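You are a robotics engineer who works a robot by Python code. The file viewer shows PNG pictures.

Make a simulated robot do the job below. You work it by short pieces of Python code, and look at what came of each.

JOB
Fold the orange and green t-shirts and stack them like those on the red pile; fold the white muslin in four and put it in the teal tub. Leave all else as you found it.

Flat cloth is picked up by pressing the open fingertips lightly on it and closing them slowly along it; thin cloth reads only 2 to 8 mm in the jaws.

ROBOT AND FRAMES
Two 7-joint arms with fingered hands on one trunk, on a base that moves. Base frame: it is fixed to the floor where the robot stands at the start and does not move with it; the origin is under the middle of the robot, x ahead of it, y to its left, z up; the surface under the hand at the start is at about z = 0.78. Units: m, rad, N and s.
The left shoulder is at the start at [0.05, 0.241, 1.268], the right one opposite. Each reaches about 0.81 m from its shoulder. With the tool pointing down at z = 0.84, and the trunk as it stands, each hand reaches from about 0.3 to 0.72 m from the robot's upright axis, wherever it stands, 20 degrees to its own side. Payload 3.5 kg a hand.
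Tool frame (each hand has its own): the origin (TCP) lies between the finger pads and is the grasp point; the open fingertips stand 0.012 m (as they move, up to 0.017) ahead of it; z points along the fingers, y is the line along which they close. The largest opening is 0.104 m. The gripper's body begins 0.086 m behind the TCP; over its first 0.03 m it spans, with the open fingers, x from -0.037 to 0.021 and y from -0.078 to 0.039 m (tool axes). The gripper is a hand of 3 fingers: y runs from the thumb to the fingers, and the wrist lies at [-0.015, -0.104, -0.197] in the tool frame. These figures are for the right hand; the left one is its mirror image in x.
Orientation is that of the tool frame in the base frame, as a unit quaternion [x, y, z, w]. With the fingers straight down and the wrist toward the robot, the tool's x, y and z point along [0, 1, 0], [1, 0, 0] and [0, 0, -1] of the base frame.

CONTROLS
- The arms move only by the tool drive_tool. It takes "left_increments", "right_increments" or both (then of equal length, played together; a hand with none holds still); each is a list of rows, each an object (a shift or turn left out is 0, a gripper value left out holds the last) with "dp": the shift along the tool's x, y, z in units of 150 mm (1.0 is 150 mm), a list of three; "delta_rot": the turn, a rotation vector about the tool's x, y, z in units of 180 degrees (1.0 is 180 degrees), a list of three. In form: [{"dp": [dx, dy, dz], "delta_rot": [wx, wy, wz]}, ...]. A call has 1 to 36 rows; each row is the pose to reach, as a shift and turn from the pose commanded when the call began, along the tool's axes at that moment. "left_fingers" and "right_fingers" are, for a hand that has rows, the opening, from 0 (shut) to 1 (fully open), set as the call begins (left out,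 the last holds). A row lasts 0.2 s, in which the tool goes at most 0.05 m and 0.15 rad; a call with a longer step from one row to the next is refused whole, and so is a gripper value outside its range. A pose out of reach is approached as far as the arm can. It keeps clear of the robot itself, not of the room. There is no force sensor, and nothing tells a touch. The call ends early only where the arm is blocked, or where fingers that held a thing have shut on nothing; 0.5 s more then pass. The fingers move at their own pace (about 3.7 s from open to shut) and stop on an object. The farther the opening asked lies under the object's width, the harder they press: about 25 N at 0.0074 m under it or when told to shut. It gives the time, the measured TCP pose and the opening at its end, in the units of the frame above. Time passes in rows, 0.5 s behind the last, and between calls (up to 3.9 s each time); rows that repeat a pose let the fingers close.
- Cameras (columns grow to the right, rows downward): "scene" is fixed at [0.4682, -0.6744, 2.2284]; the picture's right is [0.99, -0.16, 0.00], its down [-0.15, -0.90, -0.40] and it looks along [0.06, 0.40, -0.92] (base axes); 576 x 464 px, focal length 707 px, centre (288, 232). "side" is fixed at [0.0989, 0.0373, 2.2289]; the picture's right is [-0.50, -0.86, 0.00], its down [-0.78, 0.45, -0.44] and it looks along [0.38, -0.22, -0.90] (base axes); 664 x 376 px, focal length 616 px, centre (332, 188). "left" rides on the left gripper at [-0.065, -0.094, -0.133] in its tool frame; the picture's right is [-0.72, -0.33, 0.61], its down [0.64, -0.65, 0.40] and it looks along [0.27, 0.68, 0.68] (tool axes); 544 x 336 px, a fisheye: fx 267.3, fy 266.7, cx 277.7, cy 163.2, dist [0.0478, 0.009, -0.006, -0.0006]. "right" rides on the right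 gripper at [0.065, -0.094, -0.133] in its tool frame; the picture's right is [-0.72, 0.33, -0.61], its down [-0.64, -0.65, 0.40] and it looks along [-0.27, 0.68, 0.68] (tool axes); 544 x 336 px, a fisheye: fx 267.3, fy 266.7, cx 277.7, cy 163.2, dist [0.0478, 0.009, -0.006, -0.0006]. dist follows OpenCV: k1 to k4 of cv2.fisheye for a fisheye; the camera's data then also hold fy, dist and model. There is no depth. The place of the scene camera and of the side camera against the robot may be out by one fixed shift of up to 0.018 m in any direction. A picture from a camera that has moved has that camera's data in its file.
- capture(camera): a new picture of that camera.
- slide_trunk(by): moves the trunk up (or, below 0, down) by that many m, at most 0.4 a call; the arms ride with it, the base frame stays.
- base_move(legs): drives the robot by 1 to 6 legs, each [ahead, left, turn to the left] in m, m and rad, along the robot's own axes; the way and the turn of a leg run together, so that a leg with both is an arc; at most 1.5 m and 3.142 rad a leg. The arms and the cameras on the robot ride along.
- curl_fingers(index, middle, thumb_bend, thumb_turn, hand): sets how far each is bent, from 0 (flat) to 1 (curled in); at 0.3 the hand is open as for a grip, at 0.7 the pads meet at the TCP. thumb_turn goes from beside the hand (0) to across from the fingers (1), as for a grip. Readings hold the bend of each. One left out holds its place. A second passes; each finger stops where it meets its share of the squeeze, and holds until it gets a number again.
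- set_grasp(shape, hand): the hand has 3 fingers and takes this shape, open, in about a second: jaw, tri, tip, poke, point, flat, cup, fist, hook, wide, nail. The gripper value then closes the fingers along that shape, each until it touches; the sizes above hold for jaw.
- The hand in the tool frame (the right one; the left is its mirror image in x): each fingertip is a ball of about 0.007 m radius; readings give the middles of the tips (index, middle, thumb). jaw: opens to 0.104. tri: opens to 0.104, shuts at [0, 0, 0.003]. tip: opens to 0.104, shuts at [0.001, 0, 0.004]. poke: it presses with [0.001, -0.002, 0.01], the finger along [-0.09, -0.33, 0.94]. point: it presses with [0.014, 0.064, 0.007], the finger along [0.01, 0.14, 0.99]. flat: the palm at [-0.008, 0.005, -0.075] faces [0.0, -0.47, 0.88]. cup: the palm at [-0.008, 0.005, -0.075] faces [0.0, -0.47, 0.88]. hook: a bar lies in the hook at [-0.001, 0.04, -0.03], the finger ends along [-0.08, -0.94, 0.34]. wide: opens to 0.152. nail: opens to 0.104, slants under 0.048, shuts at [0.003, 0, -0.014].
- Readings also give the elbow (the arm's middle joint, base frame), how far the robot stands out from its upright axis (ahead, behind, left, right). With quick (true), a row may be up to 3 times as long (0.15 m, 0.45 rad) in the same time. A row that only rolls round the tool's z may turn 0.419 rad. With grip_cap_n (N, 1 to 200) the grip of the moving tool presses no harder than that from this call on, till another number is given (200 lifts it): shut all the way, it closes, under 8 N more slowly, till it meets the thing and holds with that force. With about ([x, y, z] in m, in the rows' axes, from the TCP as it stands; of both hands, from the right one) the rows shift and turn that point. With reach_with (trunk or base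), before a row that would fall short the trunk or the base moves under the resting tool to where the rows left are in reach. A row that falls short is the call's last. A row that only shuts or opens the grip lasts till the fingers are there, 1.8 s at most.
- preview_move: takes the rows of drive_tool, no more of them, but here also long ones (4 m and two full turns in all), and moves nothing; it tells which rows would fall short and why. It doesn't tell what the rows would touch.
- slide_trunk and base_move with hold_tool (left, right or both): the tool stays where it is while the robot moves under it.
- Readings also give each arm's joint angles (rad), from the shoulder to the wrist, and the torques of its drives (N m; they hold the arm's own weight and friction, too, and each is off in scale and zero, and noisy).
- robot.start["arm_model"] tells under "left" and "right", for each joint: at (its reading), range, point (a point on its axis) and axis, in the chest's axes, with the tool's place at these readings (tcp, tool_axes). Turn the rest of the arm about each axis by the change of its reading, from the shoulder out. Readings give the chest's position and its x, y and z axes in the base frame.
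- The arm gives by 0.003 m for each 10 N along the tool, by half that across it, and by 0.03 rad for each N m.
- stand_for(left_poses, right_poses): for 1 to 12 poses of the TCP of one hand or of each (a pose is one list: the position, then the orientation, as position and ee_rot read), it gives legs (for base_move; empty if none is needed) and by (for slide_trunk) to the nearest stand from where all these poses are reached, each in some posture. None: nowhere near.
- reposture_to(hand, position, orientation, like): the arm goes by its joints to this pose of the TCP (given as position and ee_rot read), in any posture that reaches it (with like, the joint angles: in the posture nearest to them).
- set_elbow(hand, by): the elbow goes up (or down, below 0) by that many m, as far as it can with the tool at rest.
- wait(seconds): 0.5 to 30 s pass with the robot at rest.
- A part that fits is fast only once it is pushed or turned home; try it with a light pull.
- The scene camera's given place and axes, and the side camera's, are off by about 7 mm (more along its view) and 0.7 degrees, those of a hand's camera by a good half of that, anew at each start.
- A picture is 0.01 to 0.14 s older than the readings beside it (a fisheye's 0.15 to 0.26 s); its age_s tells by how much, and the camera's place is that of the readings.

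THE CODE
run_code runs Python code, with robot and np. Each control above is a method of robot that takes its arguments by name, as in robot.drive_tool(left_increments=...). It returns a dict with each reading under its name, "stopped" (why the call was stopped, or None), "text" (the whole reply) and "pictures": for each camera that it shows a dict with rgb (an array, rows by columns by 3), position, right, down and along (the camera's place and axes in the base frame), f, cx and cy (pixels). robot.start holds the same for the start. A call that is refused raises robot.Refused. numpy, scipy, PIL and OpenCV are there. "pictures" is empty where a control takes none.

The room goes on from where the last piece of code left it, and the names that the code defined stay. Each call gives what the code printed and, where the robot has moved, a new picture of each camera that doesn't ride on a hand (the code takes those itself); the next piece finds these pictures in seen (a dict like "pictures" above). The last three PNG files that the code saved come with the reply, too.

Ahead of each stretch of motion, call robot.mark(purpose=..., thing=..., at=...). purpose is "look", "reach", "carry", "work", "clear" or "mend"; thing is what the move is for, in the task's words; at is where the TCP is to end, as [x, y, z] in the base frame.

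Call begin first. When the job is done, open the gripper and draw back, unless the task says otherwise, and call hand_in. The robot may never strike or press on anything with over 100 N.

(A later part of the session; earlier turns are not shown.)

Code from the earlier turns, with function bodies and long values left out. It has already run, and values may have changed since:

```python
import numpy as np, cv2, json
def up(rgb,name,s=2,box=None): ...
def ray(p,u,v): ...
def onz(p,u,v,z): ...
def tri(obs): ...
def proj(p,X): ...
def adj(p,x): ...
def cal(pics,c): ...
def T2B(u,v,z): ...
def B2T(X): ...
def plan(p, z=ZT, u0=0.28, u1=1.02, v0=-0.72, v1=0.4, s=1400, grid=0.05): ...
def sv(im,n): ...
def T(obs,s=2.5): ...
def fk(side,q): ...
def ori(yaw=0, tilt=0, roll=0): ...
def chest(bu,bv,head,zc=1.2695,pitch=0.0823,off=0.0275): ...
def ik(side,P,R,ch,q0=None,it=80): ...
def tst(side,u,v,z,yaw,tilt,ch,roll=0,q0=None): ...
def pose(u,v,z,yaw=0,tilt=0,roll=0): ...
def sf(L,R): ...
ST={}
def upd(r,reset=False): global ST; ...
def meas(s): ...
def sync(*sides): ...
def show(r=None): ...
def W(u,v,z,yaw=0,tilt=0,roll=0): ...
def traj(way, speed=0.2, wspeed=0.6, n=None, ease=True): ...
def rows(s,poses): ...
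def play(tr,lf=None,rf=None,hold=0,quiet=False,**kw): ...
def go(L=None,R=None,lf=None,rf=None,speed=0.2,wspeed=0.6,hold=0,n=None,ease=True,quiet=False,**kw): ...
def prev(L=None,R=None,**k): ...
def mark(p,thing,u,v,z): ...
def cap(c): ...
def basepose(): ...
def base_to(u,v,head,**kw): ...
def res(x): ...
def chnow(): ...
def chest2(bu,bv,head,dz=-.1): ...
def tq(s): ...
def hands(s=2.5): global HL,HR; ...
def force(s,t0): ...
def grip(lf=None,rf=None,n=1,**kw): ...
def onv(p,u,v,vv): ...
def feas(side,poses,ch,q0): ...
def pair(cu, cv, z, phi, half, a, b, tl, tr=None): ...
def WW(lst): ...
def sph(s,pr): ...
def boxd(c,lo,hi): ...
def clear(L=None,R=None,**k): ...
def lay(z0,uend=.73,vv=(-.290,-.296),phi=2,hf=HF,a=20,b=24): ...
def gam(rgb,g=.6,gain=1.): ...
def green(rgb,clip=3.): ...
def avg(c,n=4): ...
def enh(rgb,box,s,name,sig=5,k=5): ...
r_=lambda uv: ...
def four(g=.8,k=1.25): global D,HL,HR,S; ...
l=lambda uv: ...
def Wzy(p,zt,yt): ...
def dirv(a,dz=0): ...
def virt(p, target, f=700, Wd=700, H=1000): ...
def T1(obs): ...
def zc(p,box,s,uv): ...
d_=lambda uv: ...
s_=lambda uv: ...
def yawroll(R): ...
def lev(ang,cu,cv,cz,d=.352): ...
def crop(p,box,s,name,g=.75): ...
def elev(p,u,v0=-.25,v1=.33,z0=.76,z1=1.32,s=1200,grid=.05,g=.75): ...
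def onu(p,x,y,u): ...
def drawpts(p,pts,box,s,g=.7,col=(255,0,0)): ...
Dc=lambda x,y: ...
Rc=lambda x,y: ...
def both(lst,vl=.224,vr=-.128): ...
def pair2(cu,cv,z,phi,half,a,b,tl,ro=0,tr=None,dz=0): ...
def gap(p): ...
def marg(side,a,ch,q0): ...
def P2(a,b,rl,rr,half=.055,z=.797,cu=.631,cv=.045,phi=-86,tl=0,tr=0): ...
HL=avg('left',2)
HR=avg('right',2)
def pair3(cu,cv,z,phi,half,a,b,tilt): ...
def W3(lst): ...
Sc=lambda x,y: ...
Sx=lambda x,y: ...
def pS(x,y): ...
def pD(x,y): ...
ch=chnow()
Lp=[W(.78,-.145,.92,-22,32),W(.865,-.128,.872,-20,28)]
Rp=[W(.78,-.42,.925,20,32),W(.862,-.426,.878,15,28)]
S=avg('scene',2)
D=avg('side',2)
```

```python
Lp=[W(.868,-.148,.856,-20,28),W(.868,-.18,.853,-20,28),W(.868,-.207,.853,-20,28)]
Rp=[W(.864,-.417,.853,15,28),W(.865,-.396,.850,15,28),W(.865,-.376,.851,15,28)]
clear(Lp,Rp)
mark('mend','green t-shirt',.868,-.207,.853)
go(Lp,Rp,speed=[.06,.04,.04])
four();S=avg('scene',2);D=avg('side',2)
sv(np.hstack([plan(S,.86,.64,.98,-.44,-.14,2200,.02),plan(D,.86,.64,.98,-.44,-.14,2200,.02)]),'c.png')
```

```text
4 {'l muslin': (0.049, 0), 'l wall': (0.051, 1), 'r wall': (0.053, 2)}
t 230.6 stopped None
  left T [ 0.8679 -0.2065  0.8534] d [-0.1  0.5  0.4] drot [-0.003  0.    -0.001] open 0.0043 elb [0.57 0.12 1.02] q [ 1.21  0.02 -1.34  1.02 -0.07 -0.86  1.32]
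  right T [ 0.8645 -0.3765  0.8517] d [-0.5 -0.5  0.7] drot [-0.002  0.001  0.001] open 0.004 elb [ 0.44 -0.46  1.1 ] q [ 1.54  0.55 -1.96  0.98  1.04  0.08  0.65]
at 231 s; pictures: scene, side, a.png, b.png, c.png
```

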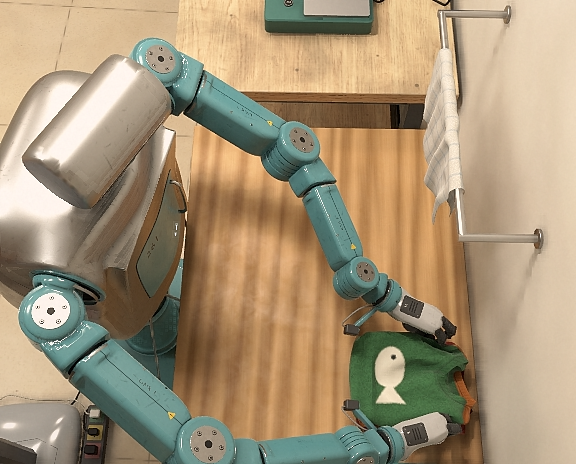

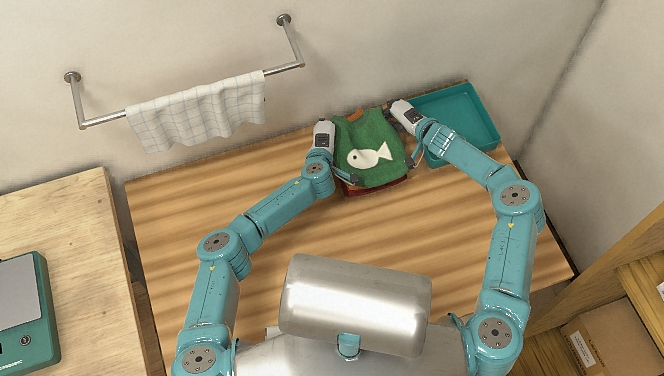

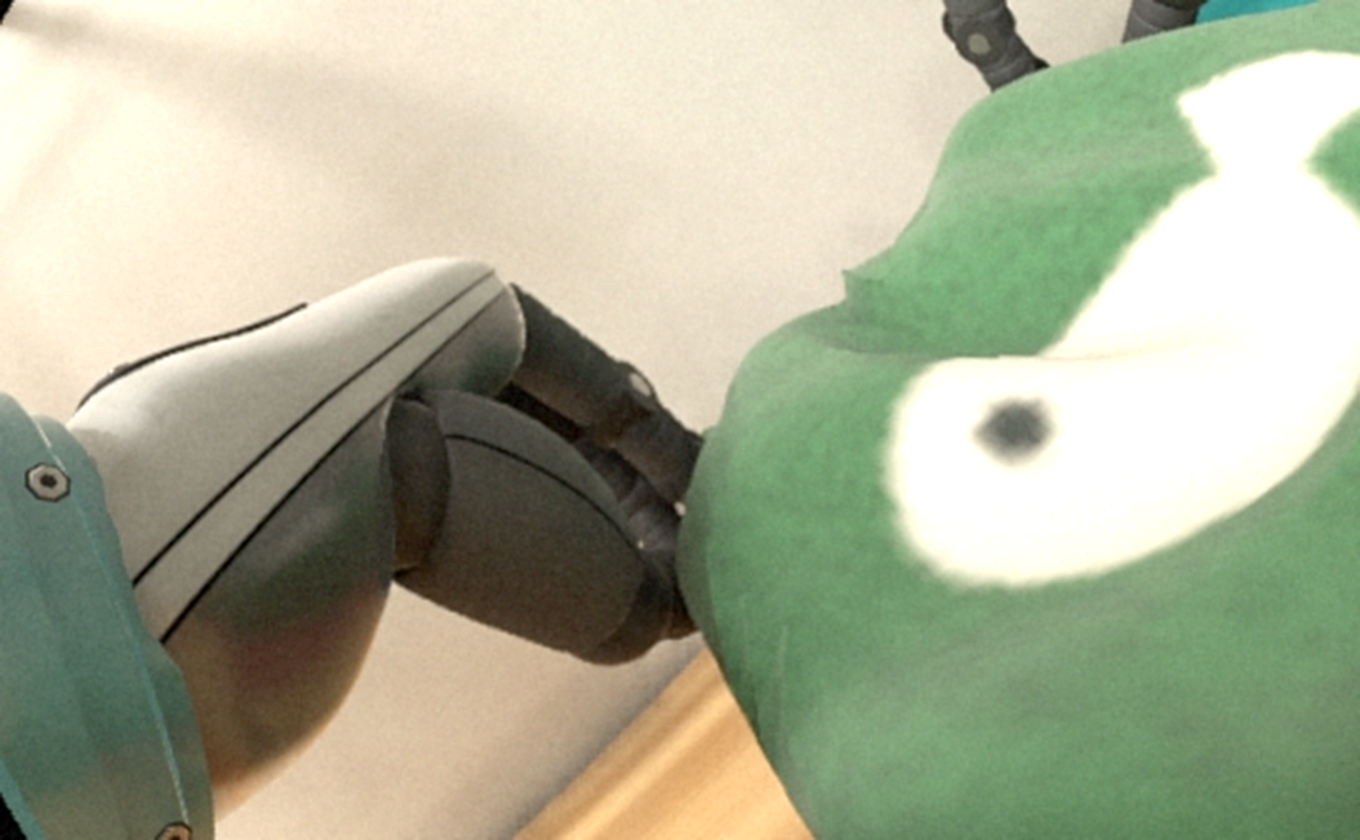

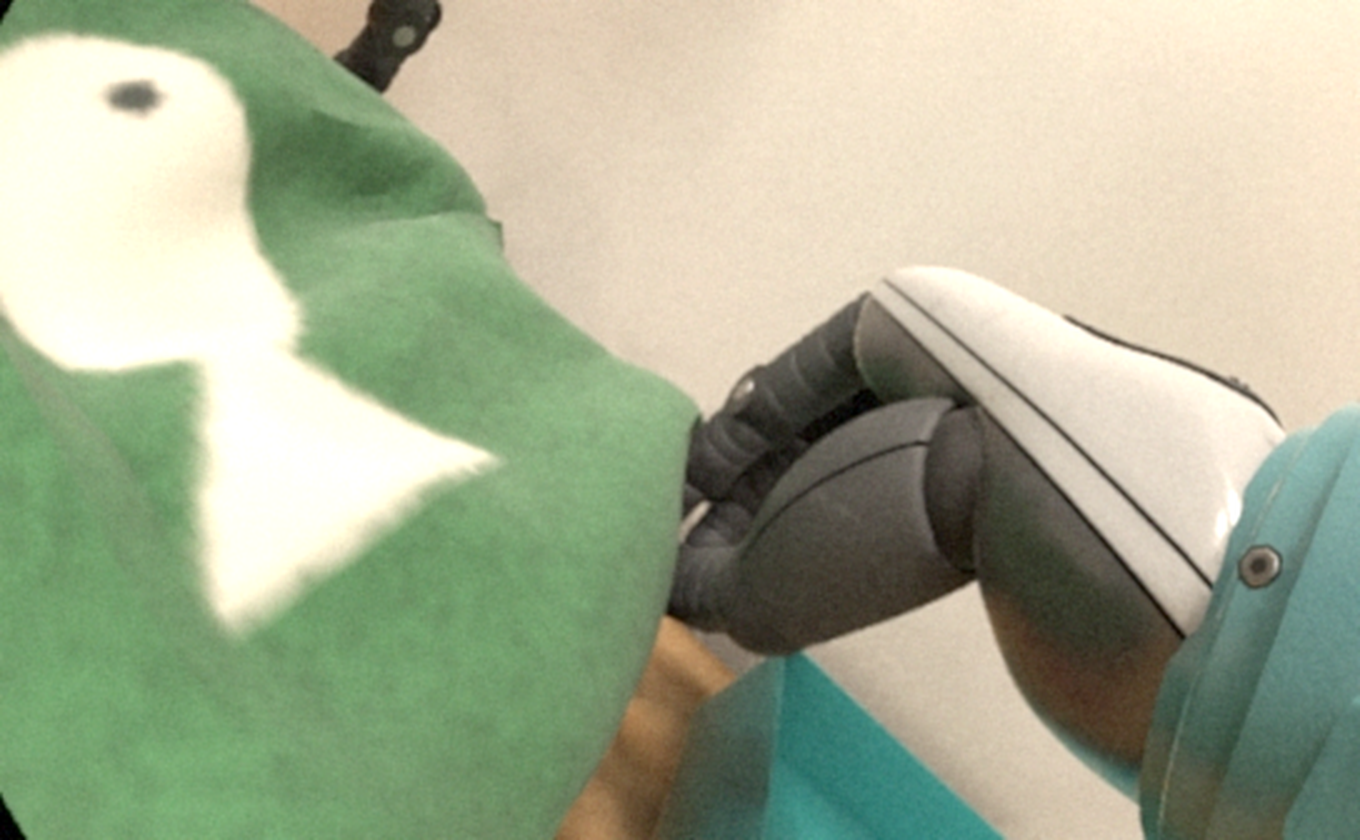

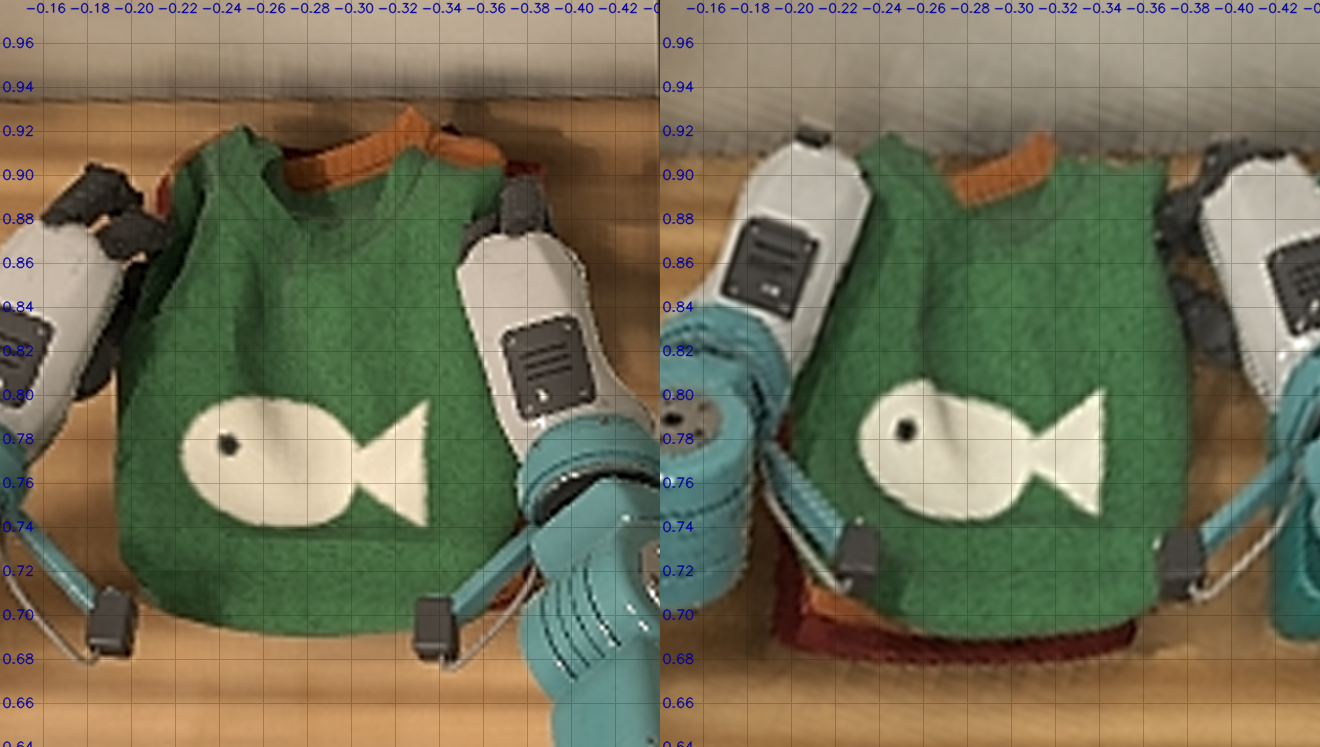

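```python
Lp=[W(.868,-.18,.853,-20,28),W(.866,-.145,.858,-20,28)]
Rp=[W(.865,-.397,.851,15,28),W(.863,-.422,.858,15,28)]
mark('clear','green t-shirt',.866,-.145,.858)
go(Lp,Rp,speed=.05)
four();S=avg('scene',3);D=avg('side',3)
sv(np.hstack([plan(S,.86,.64,.98,-.44,-.14,2200,.02),plan(D,.86,.64,.98,-.44,-.14,2200,.02)]),'c.png')
```

```text
t 232.7 stopped None
  left T [ 0.866  -0.1446  0.858 ] d [-0.   0.4  0. ] drot [-0.005 -0.001 -0.   ] open 0.005 elb [0.58 0.19 1.02] q [ 1.18  0.25 -1.35  1.3  -0.04 -0.92  1.31]
  right T [ 0.8624 -0.422   0.8578] d [-0.6 -0.  -0.2] drot [-0.002  0.001  0.001] open 0.004 elb [ 0.45 -0.46  1.12] q [ 1.65  0.52 -2.26  0.86  1.    0.27  0.92]
at 233 s; pictures: scene, side, a.png, b.png, c.png
```

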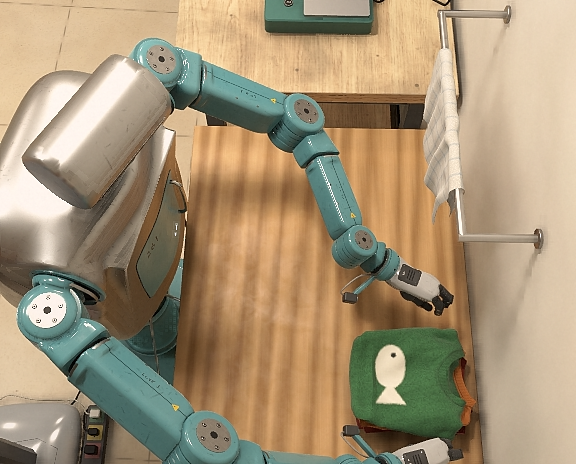

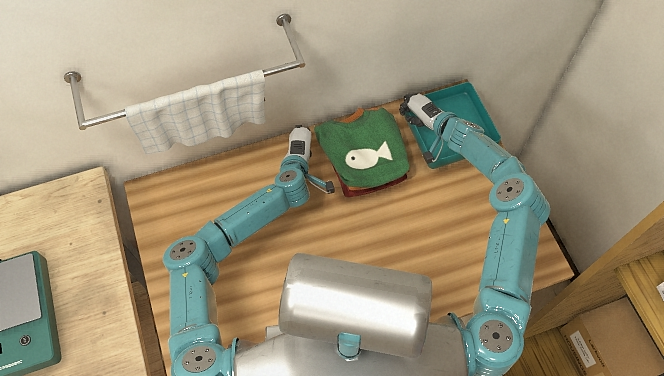

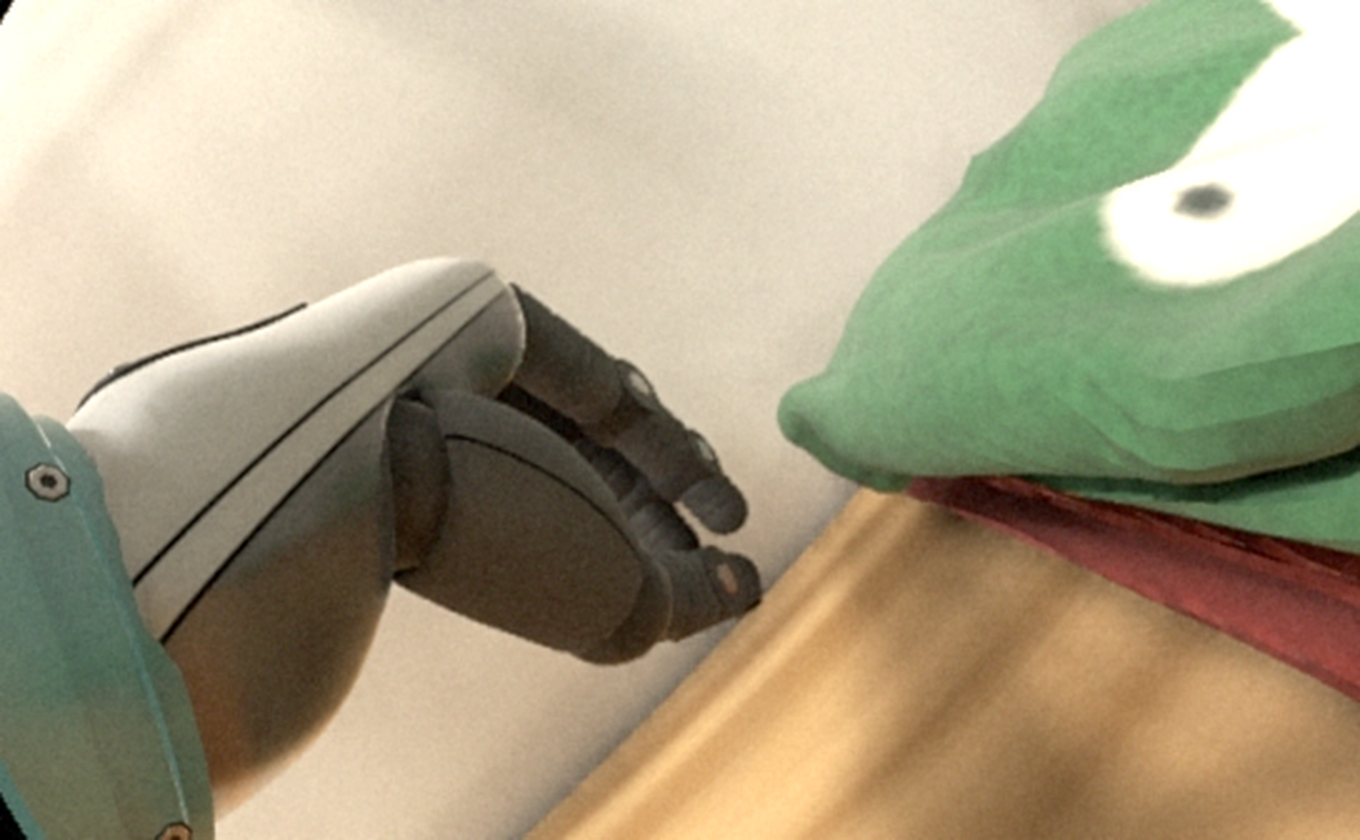

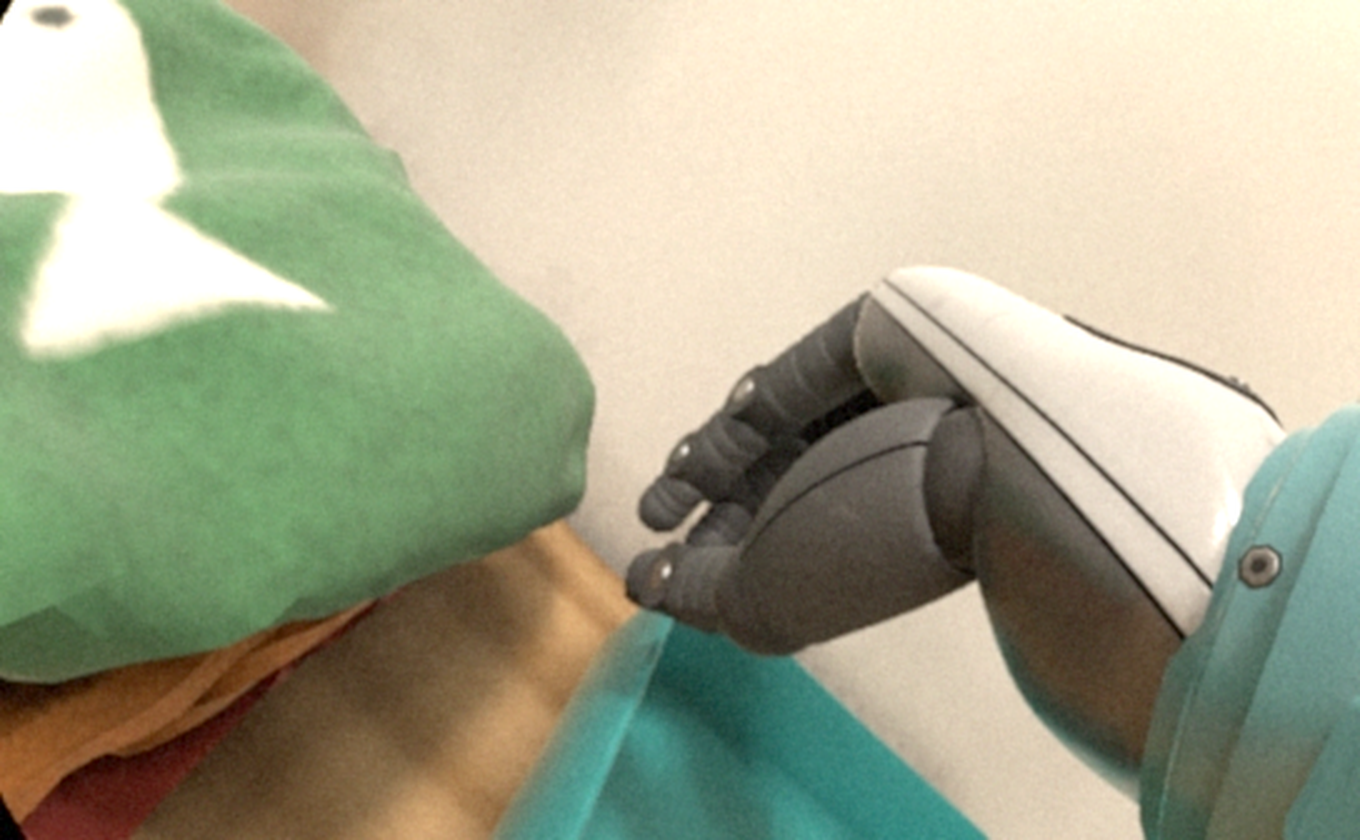

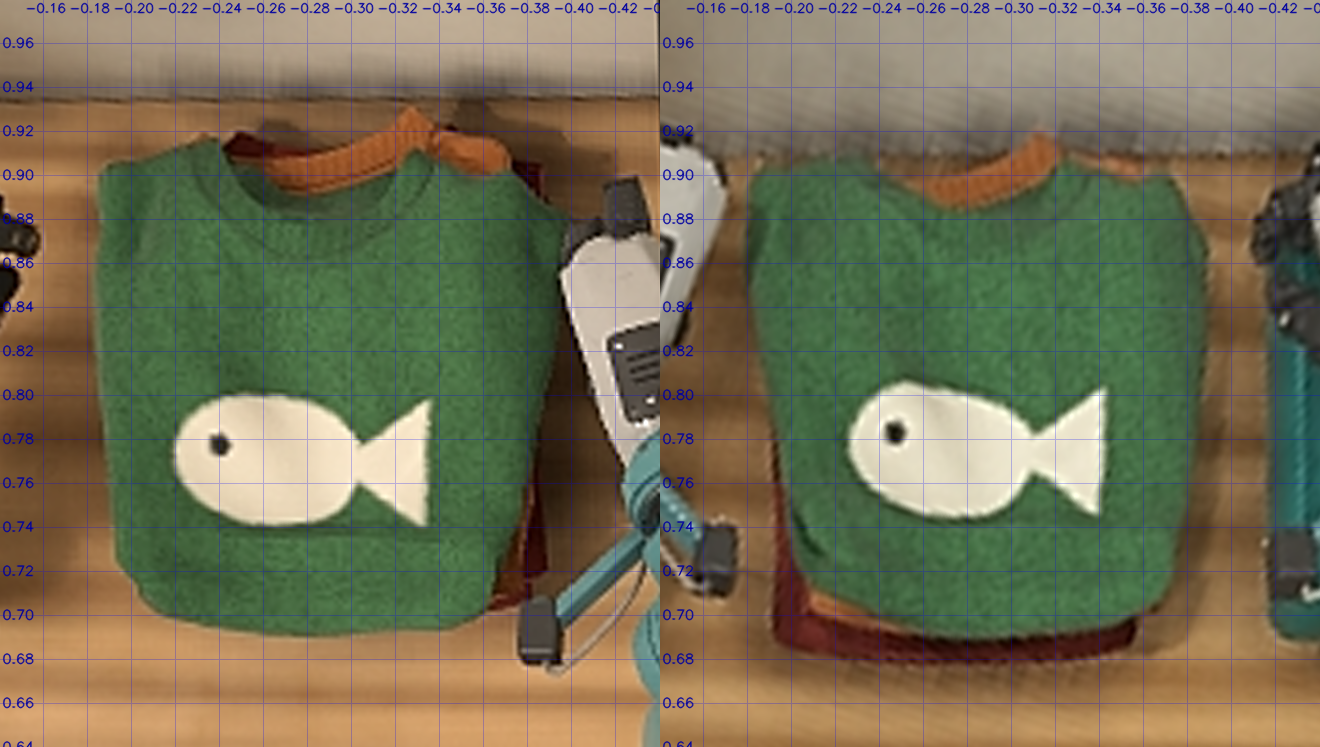

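```python
sv(np.hstack([elev(HL,.87,-.34,-.10,.78,.94,2800,.02),elev(HR,.87,-.46,-.22,.78,.94,2800,.02)]),'c.png')
print('eye',T([(HL,1203,201),(HR,52,16)]))
crop(S,(335,310,490,450),6,'a.png',.7);crop(D,(300,90,430,210),7,'b.png',.7)
```

```text
eye (array([ 0.7755, -0.2457,  0.8697]), array([0.0001, 0.0001]))
at 233 s; pictures: c.png, a.png, b.png
```

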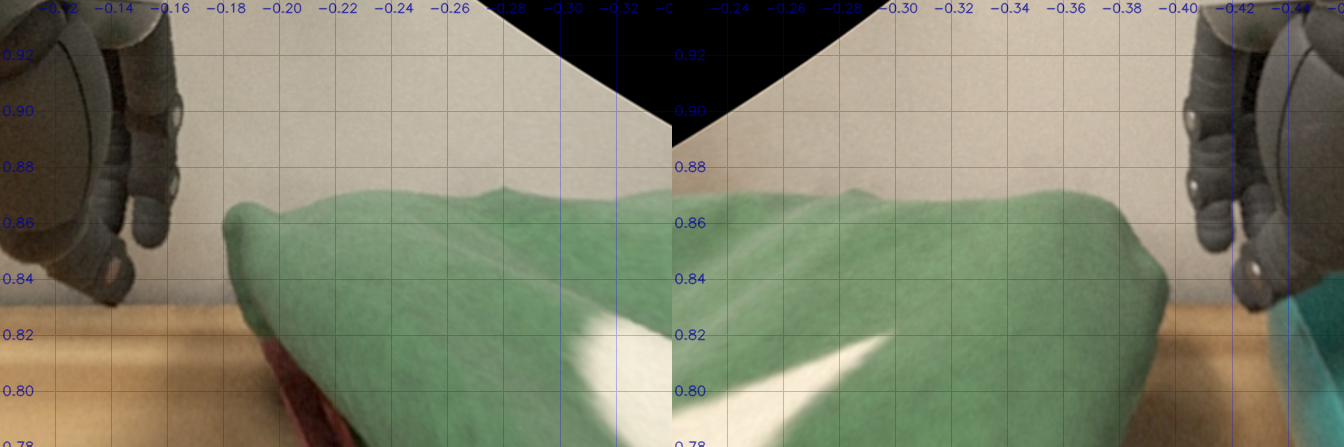

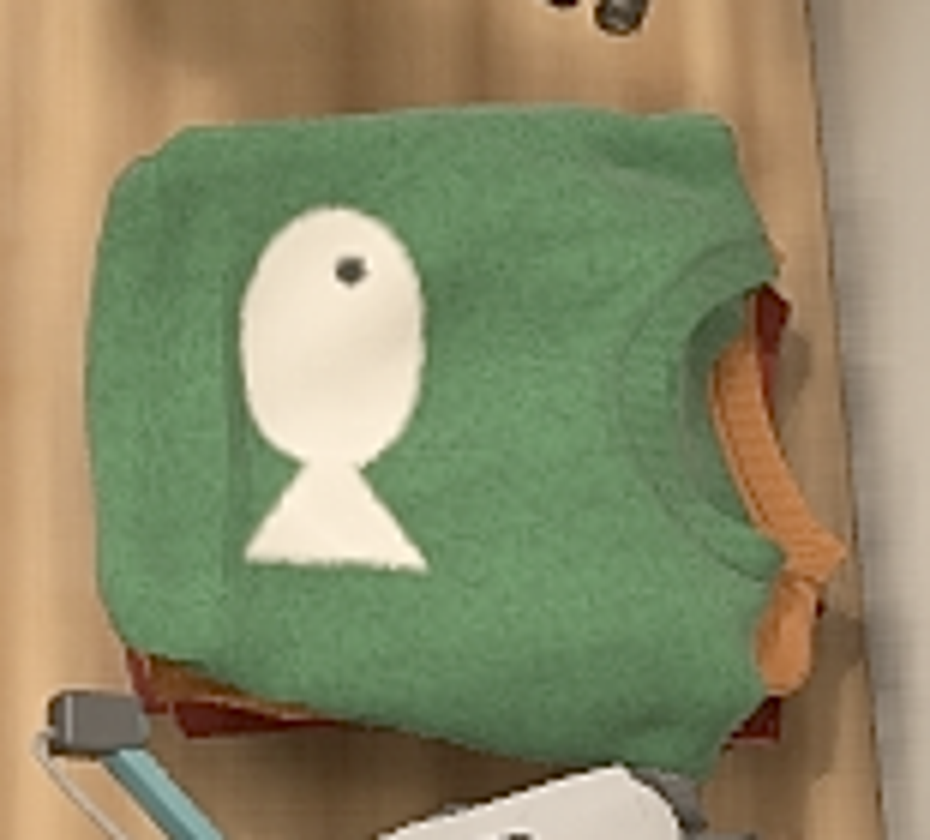

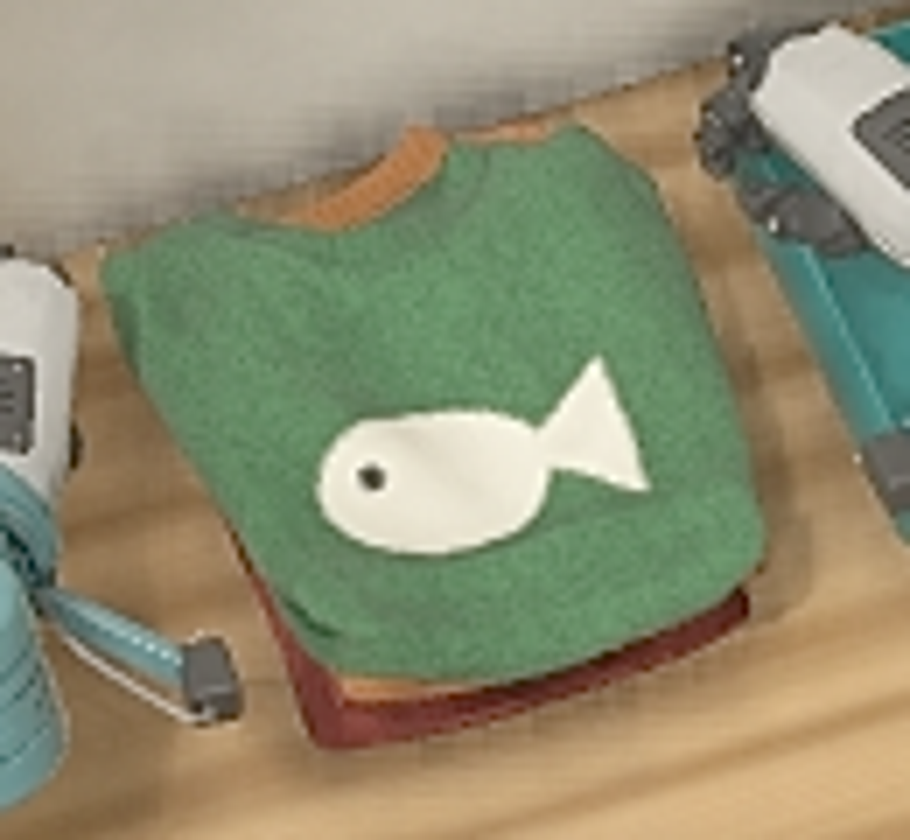

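```python
Lp=[W(.862,-.165,.853,-20,28),W(.862,-.198,.852,-20,28),W(.862,-.22,.853,-20,28),W(.862,-.208,.853,-20,28),W(.862,-.196,.853,-20,28)]
Rp=[W(.868,-.418,.842,15,28),W(.869,-.402,.842,15,28),W(.869,-.39,.846,15,28),W(.869,-.37,.852,15,28),W(.869,-.352,.855,15,28)]
clear(Lp,Rp)
mark('mend','green t-shirt',.869,-.352,.855)
go(Lp,Rp,speed=[.05,.045,.04,.04,.04],quiet=True)
Lp=[W(.862,-.172,.854,-20,28),W(.858,-.148,.862,-20,28),W(.81,-.115,.89,-14,29)]
Rp=[W(.868,-.385,.855,15,28),W(.864,-.42,.862,15,28),W(.815,-.435,.895,15,29)]
mark('clear','green t-shirt',.815,-.435,.895)
go(Lp,Rp,speed=[.05,.06,.1])
four();S=avg('scene',3);D=avg('side',3)
sv(np.hstack([plan(S,.86,.64,.98,-.44,-.14,2200,.02),plan(D,.86,.64,.98,-.44,-.14,2200,.02)]),'c.png')
```

```text
4 {'l wall': (0.057, 0), 'r wall': (0.049, 1)}
t 239.1 stopped None
  left T [ 0.8096 -0.1146  0.8906] d [-0.4  0.4  0.6] drot [ 0.003 -0.002 -0.003] open 0.005 elb [0.58 0.22 1.01] q [ 1.14  0.36 -1.34  1.68 -0.08 -1.27  1.37]
  right T [ 0.8145 -0.4353  0.8959] d [-0.5 -0.3  0.9] drot [ 0.007 -0.002  0.   ] open 0.0043 elb [ 0.39 -0.52  1.15] q [ 1.7   0.81 -2.05  1.26  1.    0.08  0.69]
at 239 s; pictures: scene, side, a.png, b.png, c.png
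```

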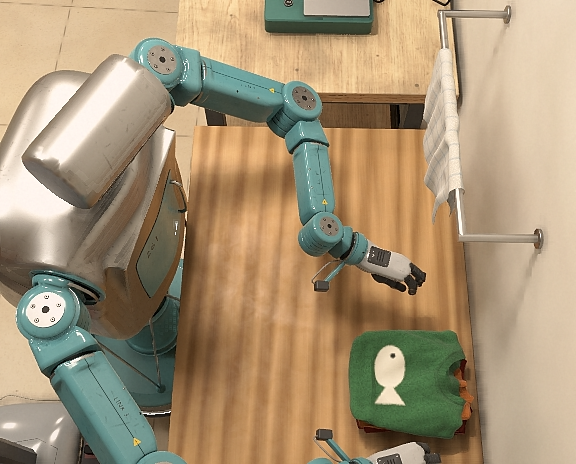

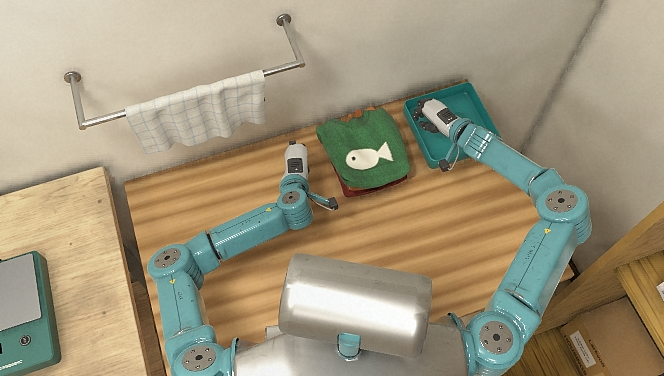

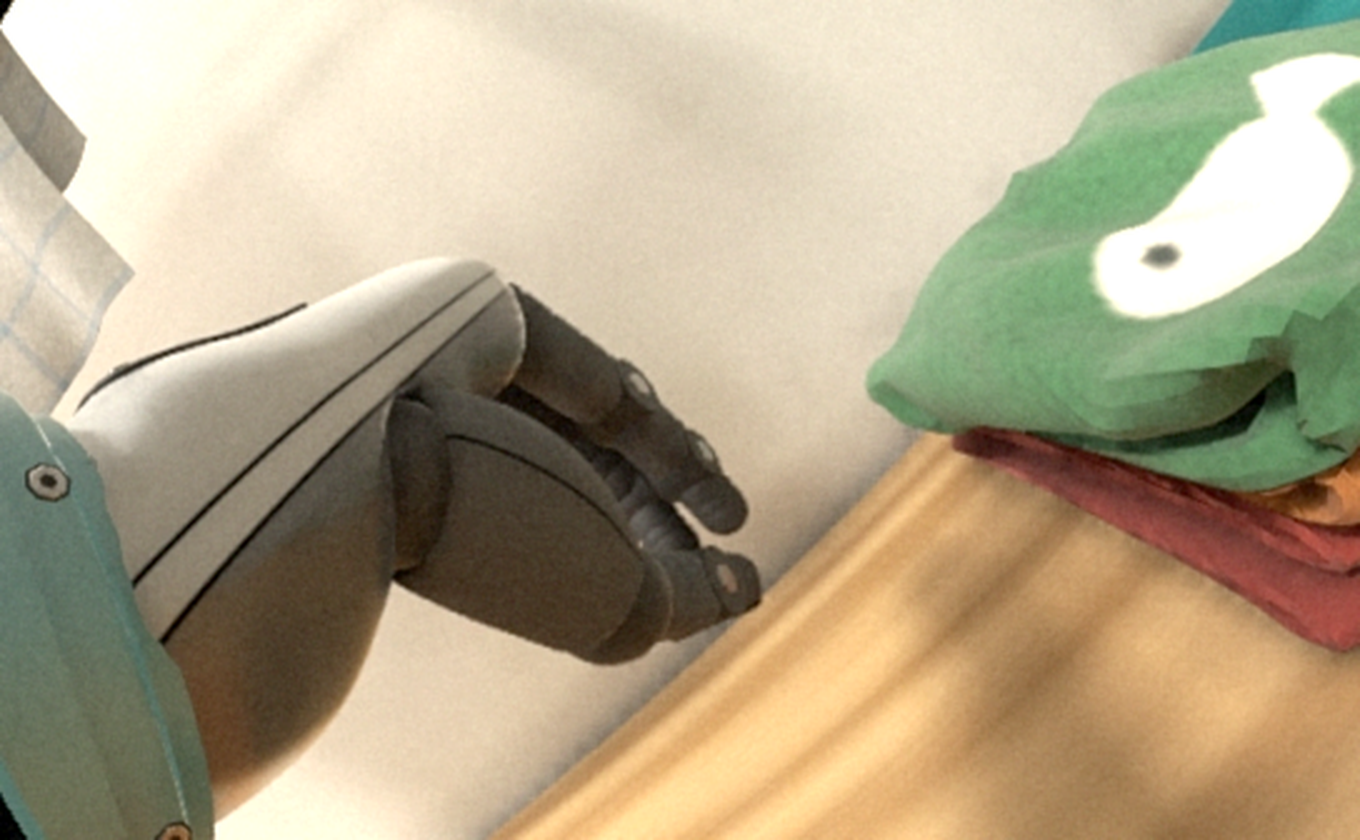

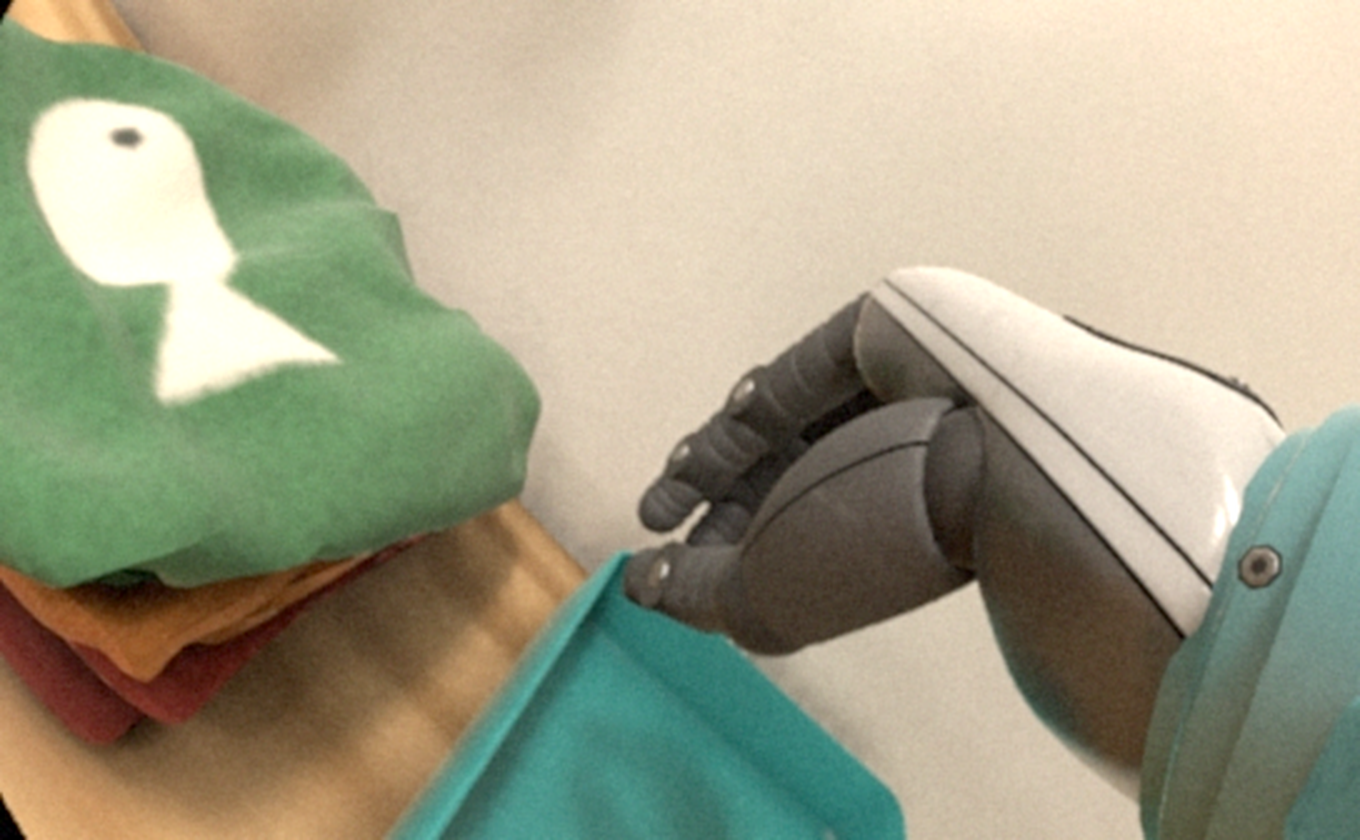

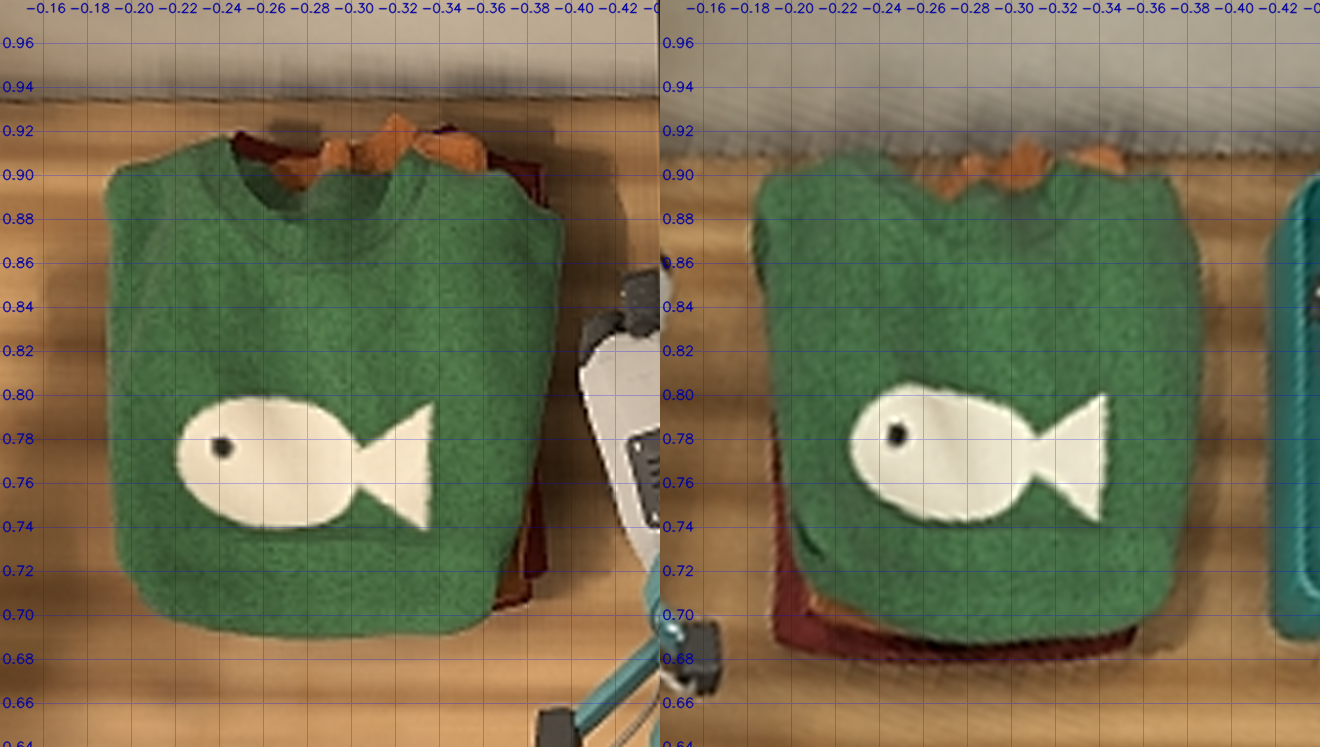

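```python
S=avg('scene',5);D=avg('side',5)
crop(S,(410,30,490,235),5,'a.png',1.3);crop(D,(115,58,280,165),8,'b.png',1.5)
sv(elev(D,.83,-.12,.28,1.0,1.27,3000,.02,1.4),'c.png')
```

```text
at 239 s; pictures: a.png, b.png, c.png
```

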